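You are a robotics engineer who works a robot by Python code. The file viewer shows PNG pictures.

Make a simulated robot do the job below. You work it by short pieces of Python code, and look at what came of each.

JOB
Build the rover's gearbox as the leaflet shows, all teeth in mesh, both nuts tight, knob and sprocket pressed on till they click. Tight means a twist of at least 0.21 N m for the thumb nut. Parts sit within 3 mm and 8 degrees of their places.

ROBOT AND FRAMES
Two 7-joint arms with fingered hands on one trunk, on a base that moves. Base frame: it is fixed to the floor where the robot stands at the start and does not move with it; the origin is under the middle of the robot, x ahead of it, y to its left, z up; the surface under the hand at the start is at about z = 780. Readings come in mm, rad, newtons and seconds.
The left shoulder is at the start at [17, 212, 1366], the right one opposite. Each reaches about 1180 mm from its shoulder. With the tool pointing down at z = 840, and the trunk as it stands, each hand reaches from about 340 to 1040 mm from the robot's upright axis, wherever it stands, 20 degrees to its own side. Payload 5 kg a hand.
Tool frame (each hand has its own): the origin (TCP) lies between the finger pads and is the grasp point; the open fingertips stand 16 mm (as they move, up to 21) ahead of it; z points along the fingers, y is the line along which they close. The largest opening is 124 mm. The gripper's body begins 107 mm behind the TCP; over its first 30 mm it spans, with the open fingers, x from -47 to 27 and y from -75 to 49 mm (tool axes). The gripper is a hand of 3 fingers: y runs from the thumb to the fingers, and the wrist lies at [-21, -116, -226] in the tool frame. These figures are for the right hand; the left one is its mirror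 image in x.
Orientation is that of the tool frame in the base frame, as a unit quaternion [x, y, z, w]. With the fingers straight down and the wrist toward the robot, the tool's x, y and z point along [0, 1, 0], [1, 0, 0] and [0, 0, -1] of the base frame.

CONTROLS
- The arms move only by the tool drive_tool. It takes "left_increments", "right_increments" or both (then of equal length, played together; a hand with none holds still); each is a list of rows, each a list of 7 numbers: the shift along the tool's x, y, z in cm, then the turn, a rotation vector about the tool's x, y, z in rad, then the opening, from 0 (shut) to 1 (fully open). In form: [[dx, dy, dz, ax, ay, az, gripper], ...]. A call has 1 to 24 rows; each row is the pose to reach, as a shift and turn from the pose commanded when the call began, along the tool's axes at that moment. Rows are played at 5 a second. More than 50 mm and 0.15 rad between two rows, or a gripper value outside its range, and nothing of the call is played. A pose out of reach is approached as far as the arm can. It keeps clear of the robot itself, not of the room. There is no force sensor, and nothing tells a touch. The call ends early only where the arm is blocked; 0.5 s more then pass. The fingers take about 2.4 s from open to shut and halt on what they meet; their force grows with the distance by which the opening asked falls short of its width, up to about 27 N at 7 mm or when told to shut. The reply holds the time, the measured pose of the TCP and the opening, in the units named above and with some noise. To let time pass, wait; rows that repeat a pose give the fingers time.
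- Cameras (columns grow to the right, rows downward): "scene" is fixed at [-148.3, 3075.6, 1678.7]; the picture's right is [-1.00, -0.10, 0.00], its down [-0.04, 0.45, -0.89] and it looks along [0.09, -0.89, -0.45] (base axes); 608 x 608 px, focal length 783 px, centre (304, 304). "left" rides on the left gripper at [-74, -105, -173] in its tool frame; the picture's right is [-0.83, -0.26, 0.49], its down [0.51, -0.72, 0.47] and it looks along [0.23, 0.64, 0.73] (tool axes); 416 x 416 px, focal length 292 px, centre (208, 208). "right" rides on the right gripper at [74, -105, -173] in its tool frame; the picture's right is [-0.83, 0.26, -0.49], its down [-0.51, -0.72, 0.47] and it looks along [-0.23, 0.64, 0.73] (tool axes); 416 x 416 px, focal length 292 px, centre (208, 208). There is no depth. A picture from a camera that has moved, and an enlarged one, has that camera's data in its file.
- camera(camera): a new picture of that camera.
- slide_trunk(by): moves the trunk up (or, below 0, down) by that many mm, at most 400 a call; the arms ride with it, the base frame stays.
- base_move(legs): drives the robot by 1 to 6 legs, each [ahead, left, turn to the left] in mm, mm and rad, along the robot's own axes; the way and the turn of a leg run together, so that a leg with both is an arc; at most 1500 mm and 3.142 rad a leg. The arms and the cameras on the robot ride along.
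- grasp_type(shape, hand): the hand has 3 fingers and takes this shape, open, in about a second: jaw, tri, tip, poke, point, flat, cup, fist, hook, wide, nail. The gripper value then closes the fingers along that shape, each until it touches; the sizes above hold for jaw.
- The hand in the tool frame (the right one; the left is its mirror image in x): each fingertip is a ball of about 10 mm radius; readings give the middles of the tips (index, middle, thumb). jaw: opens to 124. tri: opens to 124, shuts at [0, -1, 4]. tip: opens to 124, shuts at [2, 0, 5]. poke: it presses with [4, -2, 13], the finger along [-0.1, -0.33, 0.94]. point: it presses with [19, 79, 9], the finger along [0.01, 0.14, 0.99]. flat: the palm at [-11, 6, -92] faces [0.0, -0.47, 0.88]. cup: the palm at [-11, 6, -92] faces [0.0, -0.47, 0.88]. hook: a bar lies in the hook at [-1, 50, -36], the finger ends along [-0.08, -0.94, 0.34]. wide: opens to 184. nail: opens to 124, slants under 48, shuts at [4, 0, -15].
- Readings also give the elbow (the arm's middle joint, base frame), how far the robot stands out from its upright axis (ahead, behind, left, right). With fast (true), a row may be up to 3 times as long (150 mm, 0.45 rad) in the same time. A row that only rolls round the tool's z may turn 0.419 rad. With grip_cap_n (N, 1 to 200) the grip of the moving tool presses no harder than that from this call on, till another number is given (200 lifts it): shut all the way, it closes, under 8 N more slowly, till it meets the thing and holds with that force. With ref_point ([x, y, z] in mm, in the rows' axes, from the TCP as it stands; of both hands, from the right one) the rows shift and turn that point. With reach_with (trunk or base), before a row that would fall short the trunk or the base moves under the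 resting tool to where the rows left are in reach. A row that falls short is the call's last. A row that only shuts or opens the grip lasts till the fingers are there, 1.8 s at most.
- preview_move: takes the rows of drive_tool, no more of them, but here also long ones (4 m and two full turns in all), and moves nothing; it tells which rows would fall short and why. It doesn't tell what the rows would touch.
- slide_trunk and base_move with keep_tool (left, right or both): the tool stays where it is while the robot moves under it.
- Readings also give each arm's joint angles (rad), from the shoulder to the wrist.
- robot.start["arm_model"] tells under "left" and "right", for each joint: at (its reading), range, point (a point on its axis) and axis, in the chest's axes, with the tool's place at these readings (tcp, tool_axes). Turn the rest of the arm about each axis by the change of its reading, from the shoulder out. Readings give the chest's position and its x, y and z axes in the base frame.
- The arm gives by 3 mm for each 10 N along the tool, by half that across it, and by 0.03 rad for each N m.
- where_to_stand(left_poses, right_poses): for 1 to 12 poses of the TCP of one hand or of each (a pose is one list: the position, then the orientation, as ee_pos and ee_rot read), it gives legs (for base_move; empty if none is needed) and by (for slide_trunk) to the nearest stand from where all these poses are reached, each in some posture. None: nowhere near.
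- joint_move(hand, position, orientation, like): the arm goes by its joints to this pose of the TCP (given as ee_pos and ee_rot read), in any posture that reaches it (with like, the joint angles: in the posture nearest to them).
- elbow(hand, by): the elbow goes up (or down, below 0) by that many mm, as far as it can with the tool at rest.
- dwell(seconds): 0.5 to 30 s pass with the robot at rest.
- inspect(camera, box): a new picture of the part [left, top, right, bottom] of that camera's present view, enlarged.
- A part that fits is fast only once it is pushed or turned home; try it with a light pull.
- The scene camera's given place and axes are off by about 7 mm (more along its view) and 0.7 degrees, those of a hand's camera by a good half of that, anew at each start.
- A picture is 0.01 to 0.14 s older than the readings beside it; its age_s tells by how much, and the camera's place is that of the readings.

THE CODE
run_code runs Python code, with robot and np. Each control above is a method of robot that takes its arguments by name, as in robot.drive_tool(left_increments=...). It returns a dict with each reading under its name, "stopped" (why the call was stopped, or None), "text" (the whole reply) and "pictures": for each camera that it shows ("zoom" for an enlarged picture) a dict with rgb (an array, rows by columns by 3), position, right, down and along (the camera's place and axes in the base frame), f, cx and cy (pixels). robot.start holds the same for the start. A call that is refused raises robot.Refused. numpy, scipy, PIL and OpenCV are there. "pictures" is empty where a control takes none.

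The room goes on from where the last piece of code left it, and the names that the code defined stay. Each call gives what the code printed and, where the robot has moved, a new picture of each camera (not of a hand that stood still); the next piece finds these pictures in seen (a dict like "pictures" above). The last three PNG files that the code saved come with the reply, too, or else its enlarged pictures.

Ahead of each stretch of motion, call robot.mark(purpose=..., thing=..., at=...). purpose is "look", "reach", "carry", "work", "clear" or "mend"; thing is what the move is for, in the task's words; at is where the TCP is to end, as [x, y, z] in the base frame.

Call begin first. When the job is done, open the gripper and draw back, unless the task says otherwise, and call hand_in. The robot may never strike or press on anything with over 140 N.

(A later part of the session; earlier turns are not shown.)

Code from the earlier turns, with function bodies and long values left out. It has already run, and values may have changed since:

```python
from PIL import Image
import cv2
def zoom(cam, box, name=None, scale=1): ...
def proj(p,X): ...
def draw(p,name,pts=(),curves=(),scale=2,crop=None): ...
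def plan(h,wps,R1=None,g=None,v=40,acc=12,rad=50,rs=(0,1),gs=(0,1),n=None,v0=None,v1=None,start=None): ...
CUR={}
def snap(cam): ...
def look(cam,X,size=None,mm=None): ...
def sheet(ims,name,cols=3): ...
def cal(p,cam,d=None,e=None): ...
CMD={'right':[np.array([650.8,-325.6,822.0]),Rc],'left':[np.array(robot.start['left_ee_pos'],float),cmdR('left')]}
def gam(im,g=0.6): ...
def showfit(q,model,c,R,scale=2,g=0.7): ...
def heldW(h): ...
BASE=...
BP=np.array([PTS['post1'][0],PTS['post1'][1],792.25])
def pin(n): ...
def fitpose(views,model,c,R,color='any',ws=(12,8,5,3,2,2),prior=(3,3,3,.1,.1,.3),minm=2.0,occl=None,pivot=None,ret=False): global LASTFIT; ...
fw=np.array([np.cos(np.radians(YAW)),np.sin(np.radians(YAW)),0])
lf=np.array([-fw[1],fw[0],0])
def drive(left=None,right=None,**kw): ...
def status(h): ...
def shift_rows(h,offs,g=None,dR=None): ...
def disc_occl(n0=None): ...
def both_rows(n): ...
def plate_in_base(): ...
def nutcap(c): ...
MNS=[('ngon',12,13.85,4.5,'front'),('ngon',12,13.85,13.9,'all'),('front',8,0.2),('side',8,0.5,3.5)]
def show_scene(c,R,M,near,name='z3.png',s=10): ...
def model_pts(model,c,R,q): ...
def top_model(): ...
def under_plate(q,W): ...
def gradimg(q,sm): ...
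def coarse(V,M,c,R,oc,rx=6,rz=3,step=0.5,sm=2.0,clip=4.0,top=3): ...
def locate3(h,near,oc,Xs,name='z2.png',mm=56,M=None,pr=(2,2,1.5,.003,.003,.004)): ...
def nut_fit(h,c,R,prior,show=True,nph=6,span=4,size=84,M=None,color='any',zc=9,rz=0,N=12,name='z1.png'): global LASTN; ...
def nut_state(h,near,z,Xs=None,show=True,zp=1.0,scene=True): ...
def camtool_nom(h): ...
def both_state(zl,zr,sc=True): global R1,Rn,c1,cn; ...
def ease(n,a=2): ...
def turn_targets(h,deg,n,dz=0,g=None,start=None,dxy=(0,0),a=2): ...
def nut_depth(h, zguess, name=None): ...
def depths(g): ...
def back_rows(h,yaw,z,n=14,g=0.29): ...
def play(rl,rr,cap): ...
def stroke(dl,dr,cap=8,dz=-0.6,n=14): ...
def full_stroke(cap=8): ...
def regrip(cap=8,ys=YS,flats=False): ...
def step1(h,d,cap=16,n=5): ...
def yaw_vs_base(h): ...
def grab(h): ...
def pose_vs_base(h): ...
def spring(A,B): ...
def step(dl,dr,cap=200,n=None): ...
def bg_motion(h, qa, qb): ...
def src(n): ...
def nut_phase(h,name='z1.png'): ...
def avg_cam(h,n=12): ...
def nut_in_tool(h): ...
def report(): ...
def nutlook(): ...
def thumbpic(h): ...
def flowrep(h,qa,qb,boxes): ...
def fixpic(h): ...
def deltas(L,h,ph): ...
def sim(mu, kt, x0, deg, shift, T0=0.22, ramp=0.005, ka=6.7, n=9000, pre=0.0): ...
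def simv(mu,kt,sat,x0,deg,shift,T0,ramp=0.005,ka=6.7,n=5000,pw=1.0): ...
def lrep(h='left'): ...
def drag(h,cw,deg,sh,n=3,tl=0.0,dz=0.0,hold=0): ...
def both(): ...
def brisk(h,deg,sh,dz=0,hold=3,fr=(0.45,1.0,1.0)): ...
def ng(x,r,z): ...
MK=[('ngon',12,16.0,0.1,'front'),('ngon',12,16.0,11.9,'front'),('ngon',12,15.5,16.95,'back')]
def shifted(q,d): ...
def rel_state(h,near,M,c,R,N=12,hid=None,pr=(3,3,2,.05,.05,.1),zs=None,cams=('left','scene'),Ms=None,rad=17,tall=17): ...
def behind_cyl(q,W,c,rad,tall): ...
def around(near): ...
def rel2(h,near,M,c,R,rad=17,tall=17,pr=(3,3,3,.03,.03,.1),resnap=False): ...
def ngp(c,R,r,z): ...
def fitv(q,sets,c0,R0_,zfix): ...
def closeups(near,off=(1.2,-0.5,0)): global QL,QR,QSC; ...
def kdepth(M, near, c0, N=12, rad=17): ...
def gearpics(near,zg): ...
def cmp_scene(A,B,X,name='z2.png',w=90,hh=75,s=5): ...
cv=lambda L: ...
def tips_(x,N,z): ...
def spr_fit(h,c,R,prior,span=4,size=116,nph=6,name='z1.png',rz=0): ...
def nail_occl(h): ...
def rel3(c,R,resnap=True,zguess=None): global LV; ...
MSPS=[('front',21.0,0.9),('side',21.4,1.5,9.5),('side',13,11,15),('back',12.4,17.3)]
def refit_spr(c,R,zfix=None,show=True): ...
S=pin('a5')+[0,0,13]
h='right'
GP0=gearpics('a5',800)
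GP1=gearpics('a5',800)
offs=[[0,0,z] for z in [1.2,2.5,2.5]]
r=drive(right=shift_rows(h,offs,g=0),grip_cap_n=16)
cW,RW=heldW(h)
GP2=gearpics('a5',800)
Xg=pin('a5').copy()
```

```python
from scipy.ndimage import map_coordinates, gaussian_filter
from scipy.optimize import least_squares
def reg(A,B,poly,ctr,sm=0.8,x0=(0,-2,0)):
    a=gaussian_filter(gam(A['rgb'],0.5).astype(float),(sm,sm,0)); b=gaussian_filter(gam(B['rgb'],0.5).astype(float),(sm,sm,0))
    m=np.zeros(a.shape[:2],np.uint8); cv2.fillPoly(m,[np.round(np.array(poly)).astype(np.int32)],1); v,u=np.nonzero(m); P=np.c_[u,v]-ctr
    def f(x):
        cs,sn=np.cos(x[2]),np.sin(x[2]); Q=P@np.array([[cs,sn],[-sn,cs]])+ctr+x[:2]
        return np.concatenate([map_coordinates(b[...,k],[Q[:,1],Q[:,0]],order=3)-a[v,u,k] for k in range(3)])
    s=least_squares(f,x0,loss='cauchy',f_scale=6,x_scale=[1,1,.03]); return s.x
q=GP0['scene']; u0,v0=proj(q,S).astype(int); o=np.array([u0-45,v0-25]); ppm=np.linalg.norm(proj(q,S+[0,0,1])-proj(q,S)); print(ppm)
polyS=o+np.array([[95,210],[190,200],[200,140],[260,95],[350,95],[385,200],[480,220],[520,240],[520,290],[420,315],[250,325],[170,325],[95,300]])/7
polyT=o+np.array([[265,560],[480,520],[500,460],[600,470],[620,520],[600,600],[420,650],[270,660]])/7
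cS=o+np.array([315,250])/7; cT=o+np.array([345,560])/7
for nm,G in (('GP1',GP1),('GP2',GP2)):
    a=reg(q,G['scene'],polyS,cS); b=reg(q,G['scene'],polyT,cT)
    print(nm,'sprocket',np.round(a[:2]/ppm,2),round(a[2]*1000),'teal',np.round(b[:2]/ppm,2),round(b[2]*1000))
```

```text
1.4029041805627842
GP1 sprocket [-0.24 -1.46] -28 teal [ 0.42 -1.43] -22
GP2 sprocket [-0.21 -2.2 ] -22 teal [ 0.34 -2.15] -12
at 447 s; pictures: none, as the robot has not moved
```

```python
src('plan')
robot.mark(purpose='work',thing='sprocket',at=[623.2,-163.4,867.6])
offs=[[0,0,-z] for z in [2.5,5,6.6]]
r=drive(right=shift_rows(h,offs,g=0),grip_cap_n=10); print(r['stopped']); status(h)
GP3=gearpics('a5',800)
a=reg(GP0['scene'],GP3['scene'],polyS,cS,x0=(0,0,0)); b=reg(GP0['scene'],GP3['scene'],polyT,cT,x0=(0,0,0))
print('sprocket',np.round(a[:2]/ppm,2),round(a[2]*1000),'teal',np.round(b[:2]/ppm,2),round(b[2]*1000))
print(pin('a1'),pin('post1'),pin('post2'),fw,lf)
```

```text
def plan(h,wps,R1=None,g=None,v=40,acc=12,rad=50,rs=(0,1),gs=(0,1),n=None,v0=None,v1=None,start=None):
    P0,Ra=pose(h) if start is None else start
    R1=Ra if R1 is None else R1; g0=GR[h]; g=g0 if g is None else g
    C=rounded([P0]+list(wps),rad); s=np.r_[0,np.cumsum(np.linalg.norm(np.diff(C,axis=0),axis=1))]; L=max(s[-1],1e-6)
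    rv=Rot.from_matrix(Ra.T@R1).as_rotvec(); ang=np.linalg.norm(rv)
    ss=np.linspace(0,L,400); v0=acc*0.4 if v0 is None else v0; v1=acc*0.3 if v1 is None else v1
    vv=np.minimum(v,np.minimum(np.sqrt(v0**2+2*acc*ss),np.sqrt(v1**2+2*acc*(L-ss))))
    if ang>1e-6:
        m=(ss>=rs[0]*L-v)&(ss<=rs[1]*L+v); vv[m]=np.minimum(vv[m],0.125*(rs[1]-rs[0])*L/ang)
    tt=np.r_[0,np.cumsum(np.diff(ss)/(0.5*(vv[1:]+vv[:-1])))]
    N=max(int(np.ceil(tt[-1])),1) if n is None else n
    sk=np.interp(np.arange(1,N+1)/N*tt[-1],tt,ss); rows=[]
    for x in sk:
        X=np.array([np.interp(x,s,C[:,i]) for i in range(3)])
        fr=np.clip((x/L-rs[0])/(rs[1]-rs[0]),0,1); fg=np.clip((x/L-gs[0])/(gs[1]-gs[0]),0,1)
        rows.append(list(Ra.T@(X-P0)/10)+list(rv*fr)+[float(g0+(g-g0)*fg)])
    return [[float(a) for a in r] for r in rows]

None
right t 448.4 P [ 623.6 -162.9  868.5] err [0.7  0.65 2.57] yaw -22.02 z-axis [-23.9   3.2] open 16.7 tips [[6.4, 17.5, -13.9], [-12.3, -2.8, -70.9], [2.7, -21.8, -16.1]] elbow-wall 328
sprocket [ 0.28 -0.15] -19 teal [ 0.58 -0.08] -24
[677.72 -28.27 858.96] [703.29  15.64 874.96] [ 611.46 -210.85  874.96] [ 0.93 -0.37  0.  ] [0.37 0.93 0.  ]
at 448 s; pictures: scene, 1888_zoom.png, 1889_zoom.png
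```

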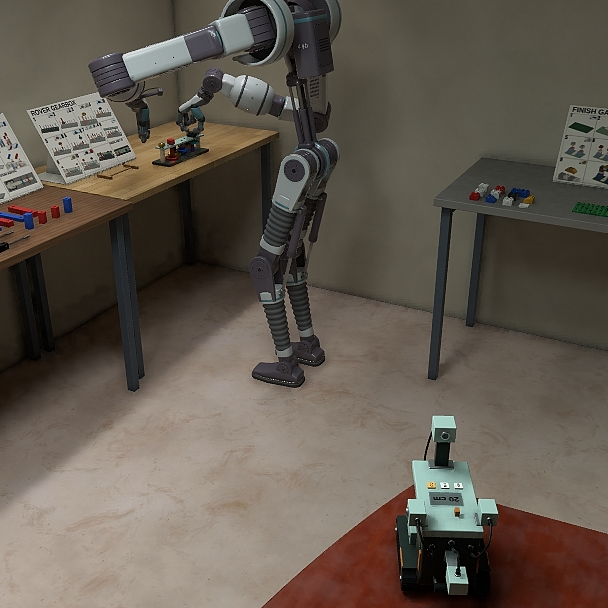

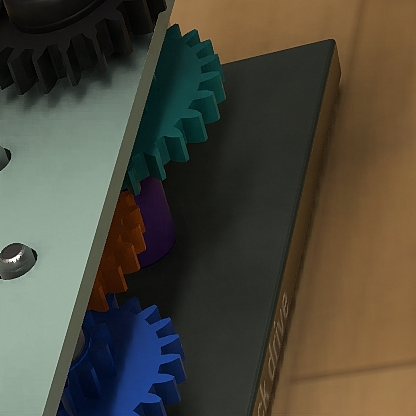

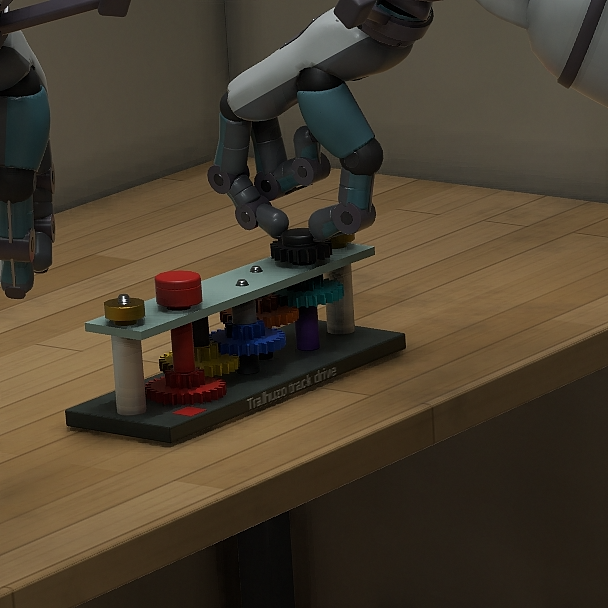

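```python
P0,R0=CMD[h]
END=P0+np.array([0,0,95.])-110*fw-10*lf
robot.mark(purpose='clear',thing='sprocket',at=[float(x) for x in END])
first=shift_rows(h,[[0,0,1.5],[0,0,2.5],[0,0,3]],g=0.27)
first[0][6]=0.2
rest=plan(h,[P0+[0,0,75.],END],R0,g=0.27,start=(P0+[0,0,3.],R0),v=35,acc=9,rad=45)
dz=np.array(first[-1][:3]); rows=first+[[*(np.array(r_[:3])+dz),*r_[3:6],0.27] for r_ in rest]
# open further once the nails are above the knob height
zs=[-(r_[2])*10 for r_ in rows]; k0=next(i for i,z in enumerate(zs) if z>35)
for i in range(k0,len(rows)): rows[i][6]=0.27+(0.7-0.27)*(i-k0+1)/(len(rows)-k0)
rows=[[float(a) for a in r_] for r_ in rows]
print(np.round(rows,2))
r=drive(right=rows); print(r['stopped']); status(h)
```

```text
[[ -0.    -0.    -0.15   0.     0.     0.     0.2 ]
 [ -0.    -0.01  -0.25   0.     0.     0.     0.27]
 [ -0.    -0.01  -0.3    0.     0.     0.     0.27]
 [ -0.01  -0.02  -0.99   0.     0.     0.     0.27]
 [ -0.02  -0.06  -2.4    0.     0.     0.     0.27]
 [ -0.06  -0.27  -4.53   0.     0.     0.     0.33]
 [ -0.21  -1.69  -6.96   0.     0.     0.     0.39]
 [ -0.49  -4.54  -8.17   0.     0.     0.     0.45]
 [ -0.74  -7.28  -8.6    0.     0.     0.     0.52]
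 [ -0.94  -9.32  -8.92   0.     0.     0.     0.58]
 [ -1.06 -10.63  -9.13   0.     0.     0.     0.64]
 [ -1.12 -11.23  -9.22   0.     0.     0.     0.7 ]]
None
right t 451.3 P [ 516.  -132.3  959.4] err [-1.17 -0.69 -1.53] yaw -22.02 z-axis [-25.5   2.1] open 71.8 tips [[0.0, 49.4, 4.6], [-12.8, -5.4, -57.1], [-1.0, -49.3, 3.4]] elbow-wall 289
at 451 s; pictures: scene, right
```

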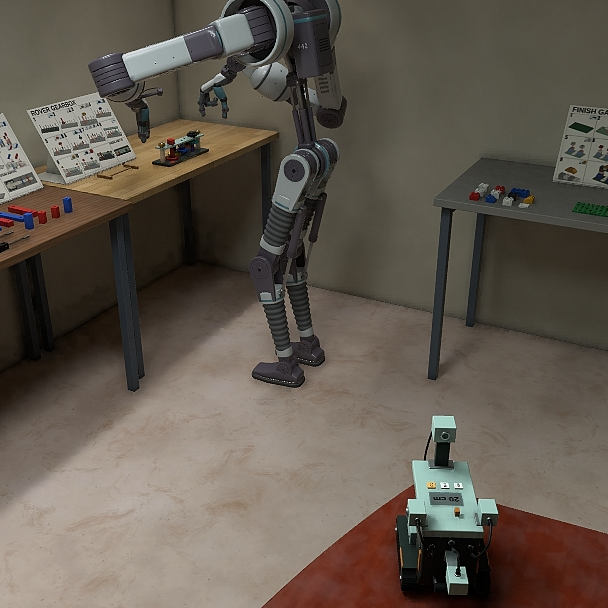

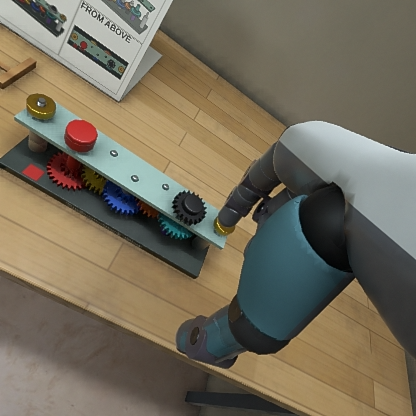

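```python
for cam in ('scene','left','right'): snap(cam)
Xc=(pin('a1')+pin('a5'))/2; Xc[2]=835
qs=cal(look('scene',Xc),'scene'); u,v=proj(qs,Xc).astype(int)
Image.fromarray(cv2.resize(gam(qs['rgb'][v-125:v+125,u-200:u+200],0.55),None,fx=4,fy=4,interpolation=cv2.INTER_CUBIC)).save('z1.png')
qa=zoom('right',[0,80,130,210]); qb=zoom('right',[110,150,240,280]); qc=zoom('right',[40,0,170,130])
sheet([cv2.resize(gam(q['rgb'],0.8),(640,640),interpolation=cv2.INTER_CUBIC) for q in (qa,qb,qc)],'z2.png',3)
ql=look('left',Xc,size=200)
sheet([cv2.resize(gam(q['rgb'],0.7),(832,832),interpolation=cv2.INTER_CUBIC) for q in (CUR['left'],ql)],'z3.png',2)
```

```text
at 452 s; pictures: z1.png, z2.png, z3.png
```

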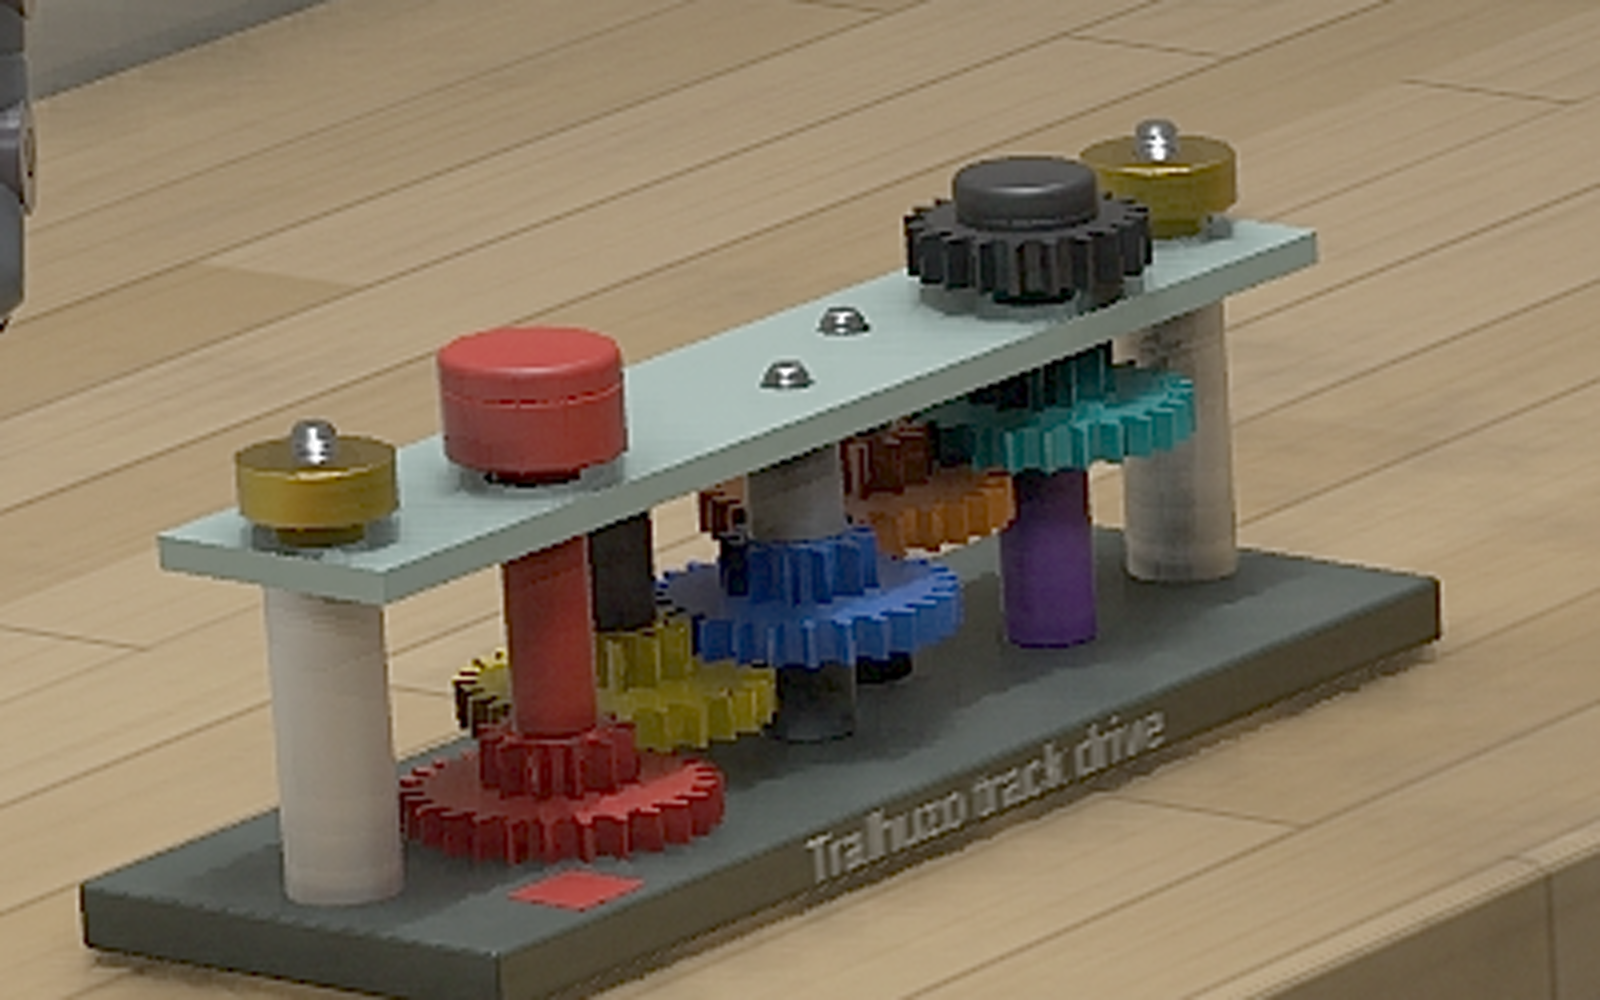

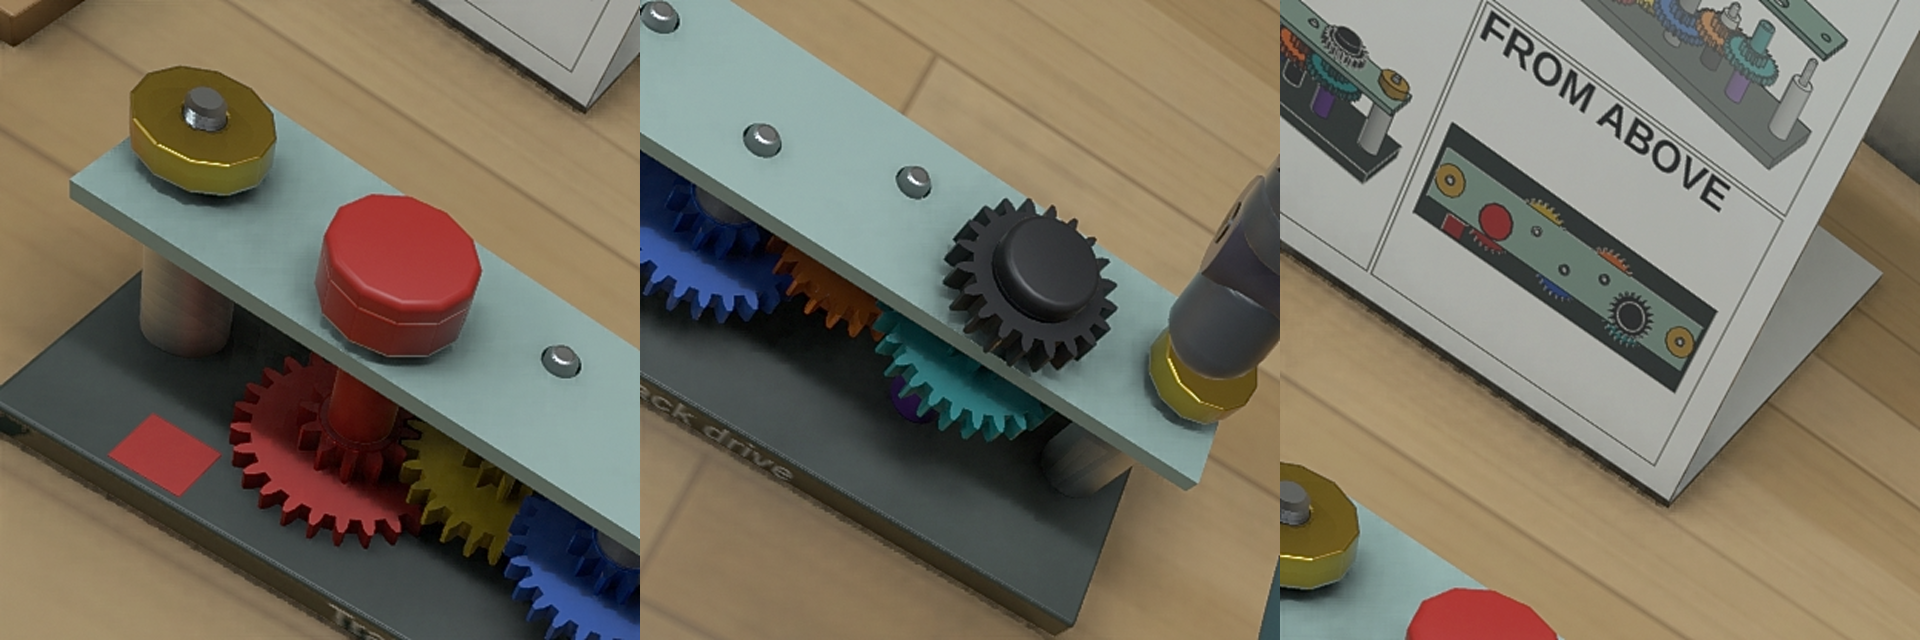

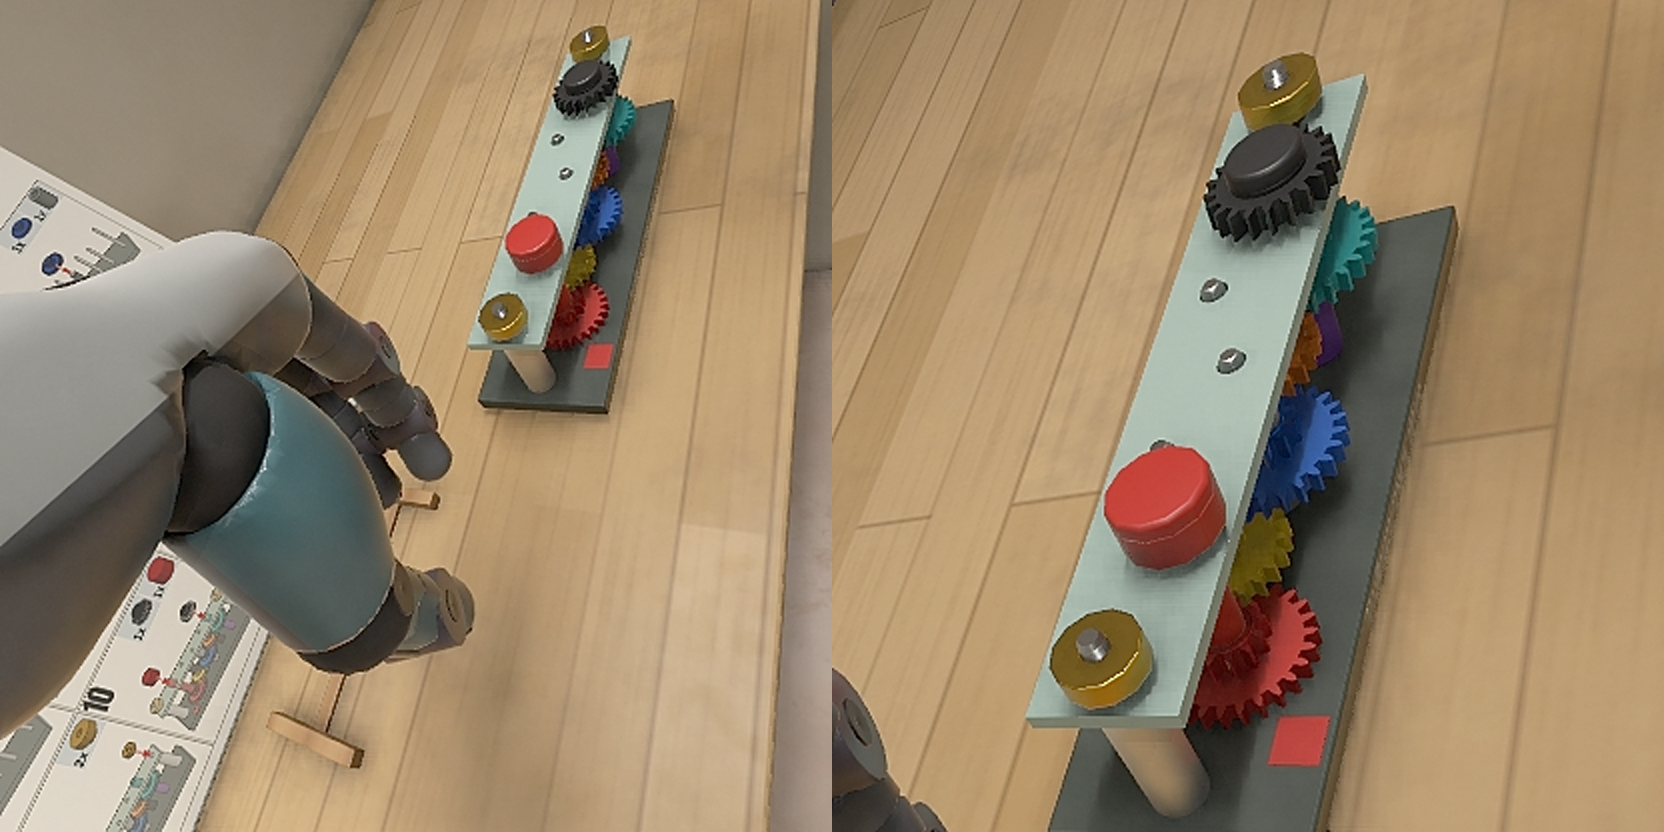

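```python
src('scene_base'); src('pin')
snap('scene'); qs=cal(look('scene',Xc),'scene')
res={}
def fit1(M,c0,R0=np.eye(3),pz=3,occl=None,q=qs):
    best=None
    for d,s in coarse([q],M,c0,R0,occl,4,2,0.5,sm=0.8,top=3):
        d=d*[1,0,1]
        r=fitpose([q],M,c0+d,R0,ws=(2,1.5,1.5),prior=(3,.02,pz,.005,.005,.1),occl=occl)
        if best is None or r[2]>best[2]: best=r
    return best
for nm,M_,c0 in (('nut1',MNS,np.r_[pin('post1')[:2],856]),('knob',MK,np.r_[pin('a1')[:2],860]),('spr',MSPS,np.r_[pin('a5')[:2],860]),('nut2',MNS,np.r_[pin('post2')[:2],856])):
    oc=(lambda q,W:behind_cyl(q,W,np.r_[pin('a5')[:2],860],22,17)) if nm=='nut2' else None
    c_,R_,n,m=fit1(M_,c0,occl=oc); res[nm]=(M_,c_,R_); print(nm,np.round(c_-c0,2),n,m)
ims=[]
for nm,(M_,c_,R_) in res.items():
    im=showfit(qs,M_,c_,R_,10,.55); u,v=(proj(qs,c_+[0,0,7])*10).astype(int); ims.append(im[v-280:v+280,u-380:u+380])
sheet(ims,'z1.png',2)
```

```text
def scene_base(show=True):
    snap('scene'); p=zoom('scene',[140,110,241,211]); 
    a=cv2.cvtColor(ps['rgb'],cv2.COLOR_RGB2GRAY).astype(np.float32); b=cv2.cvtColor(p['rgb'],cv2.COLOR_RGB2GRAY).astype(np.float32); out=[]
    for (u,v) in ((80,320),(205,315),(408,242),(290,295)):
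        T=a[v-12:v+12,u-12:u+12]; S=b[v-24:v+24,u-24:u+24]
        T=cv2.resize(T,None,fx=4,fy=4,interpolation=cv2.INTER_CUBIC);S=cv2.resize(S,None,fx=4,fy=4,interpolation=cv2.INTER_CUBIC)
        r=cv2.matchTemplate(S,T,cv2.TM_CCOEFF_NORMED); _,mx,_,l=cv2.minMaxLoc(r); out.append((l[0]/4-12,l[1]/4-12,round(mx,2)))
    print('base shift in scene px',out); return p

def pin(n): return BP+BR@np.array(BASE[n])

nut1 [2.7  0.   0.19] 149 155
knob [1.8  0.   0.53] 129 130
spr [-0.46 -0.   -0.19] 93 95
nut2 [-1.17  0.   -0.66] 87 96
at 452 s; pictures: z1.png
```

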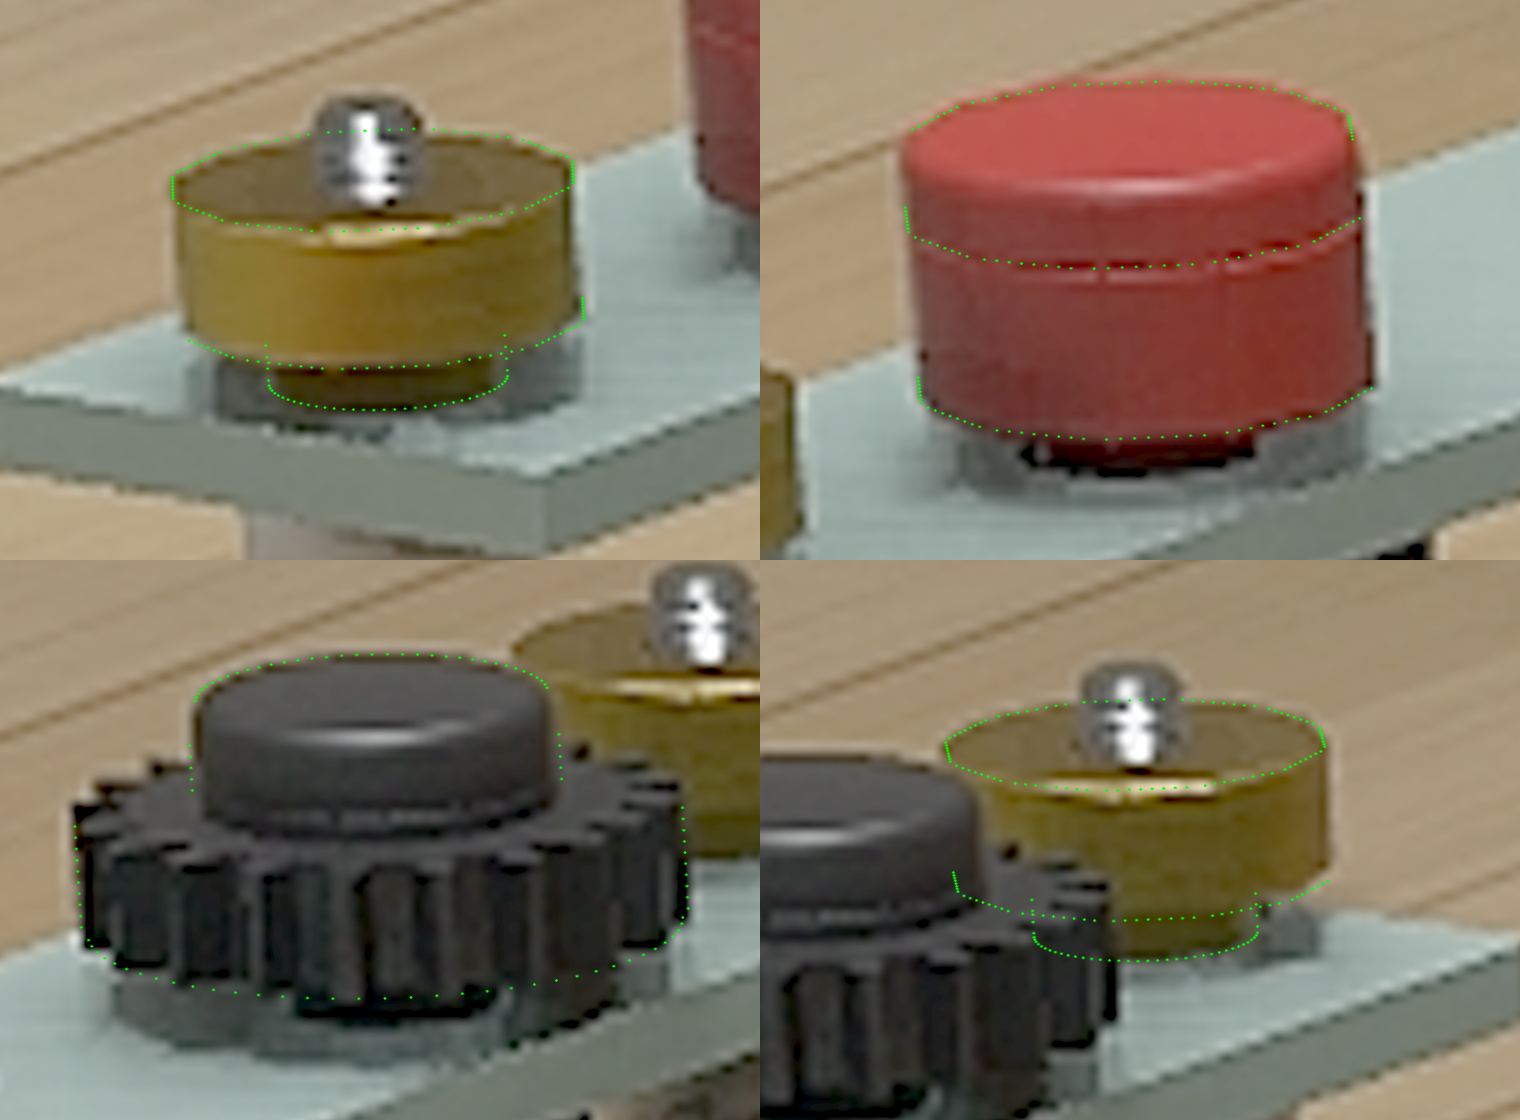

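```python
print(BASE,BP)
im=draw(qs,None,scale=6); im=np.ascontiguousarray(gam(im,0.55))
offx=lambda n: np.interp(BASE[n][0],[-122,122],[2.7,-1.17]); offz=lambda n: np.interp(BASE[n][0],[-122,122],[0.19,-0.66])
for n,z in zip(['a1','a2','a3','a4','a5'],[794,803,812,821,830]):
    c0=np.r_[pin(n)[:2],z]+[offx(n),0,offz(n)]
    t=np.radians(np.arange(60,200,4.))
    for dz in (0,8):
        W=c0+np.c_[27.3*np.cos(t),27.3*np.sin(t),0*t+dz]
        for u,v in proj(qs,W)*6-0.5: cv2.circle(im,(int(u*16),int(v*16)),16,(0,255,0),-1,cv2.LINE_AA,4)
u,v=(proj(qs,Xc-[0,0,20])*6).astype(int); Image.fromarray(im[v-480:v+480,u-800:u+800]).save('z1.png')
status('left'); status('right')
```

```text
{'post1': (0, 0, 82), 'a1': (50.3, -7.2, 66), 'a2': (86.25, 7.2, 66), 'a3': (122.2, -7.2, 66), 'a4': (158.15, 7.2, 66), 'a5': (194.1, -7.2, 66), 'post2': (244.4, 0, 82)} [703.29  15.64 792.96]
left t 451.3 P [731.9 167.4 935.9] err [0.24 1.44 0.9 ] yaw -75.18 z-axis [-4.2  1.5] open 33.7 tips [[-12.1, 28.5, 5.0], [11.3, 28.1, 5.4], [0.6, -30.1, 4.6]] elbow-wall 289
right t 451.3 P [ 516.  -132.3  959.4] err [-1.17 -0.69 -1.53] yaw -22.02 z-axis [-25.5   2.1] open 71.8 tips [[0.0, 49.4, 4.6], [-12.8, -5.4, -57.1], [-1.0, -49.3, 3.4]] elbow-wall 289
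at 452 s; pictures: z1.png
```

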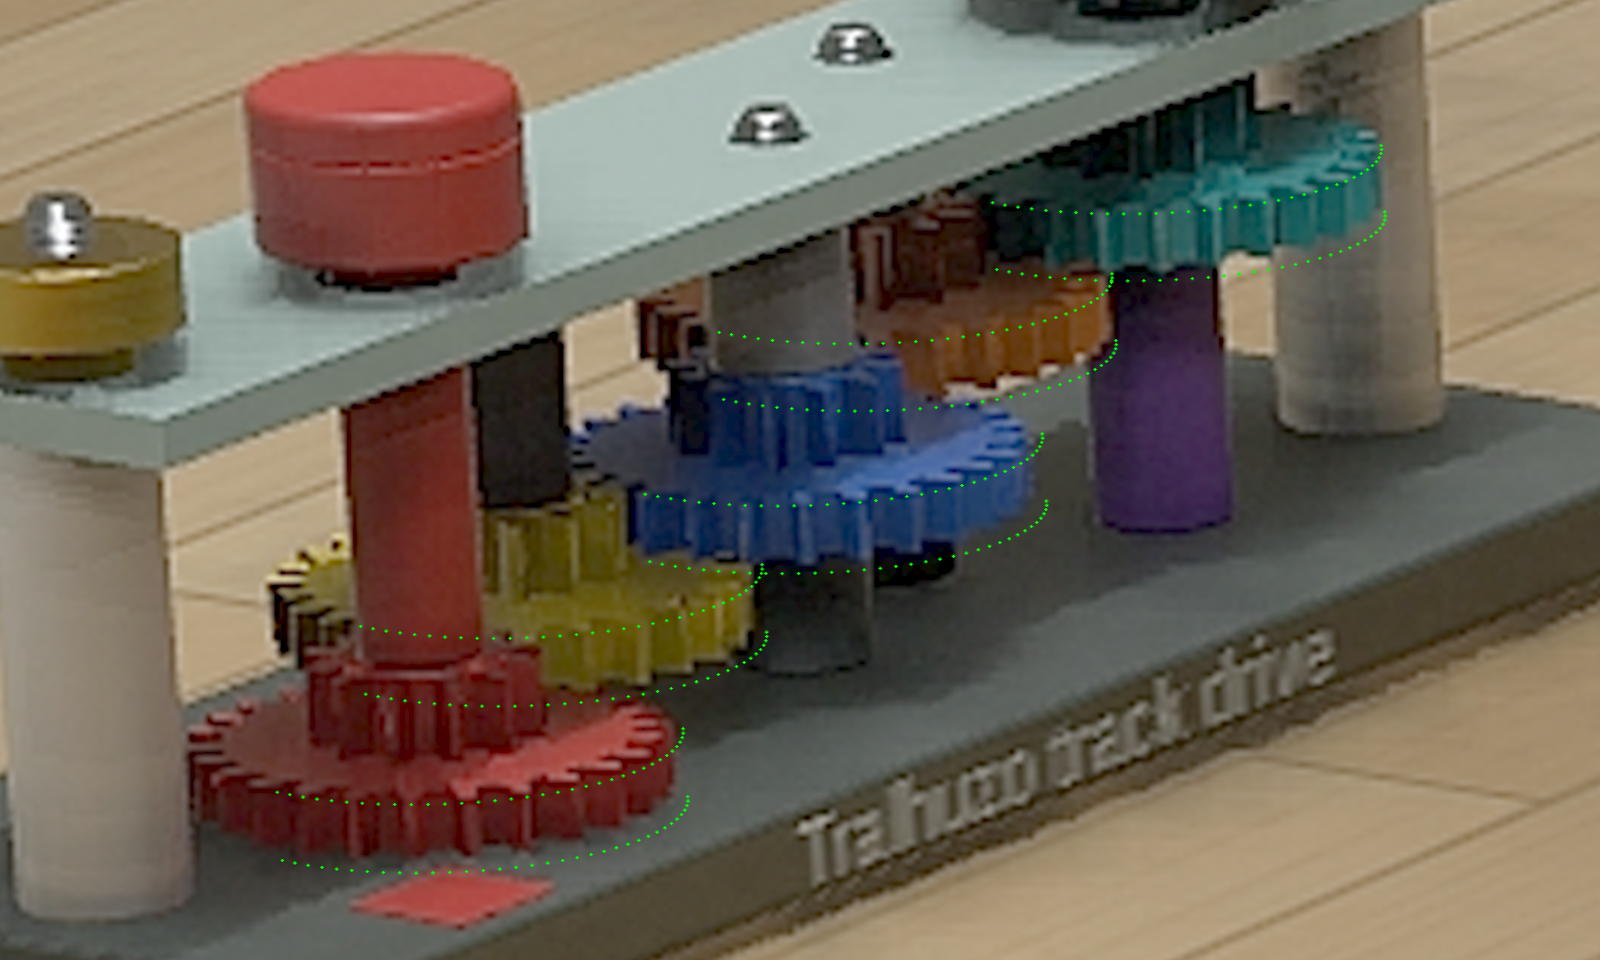

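Request:
hand_in()

```text
Handed in.
```

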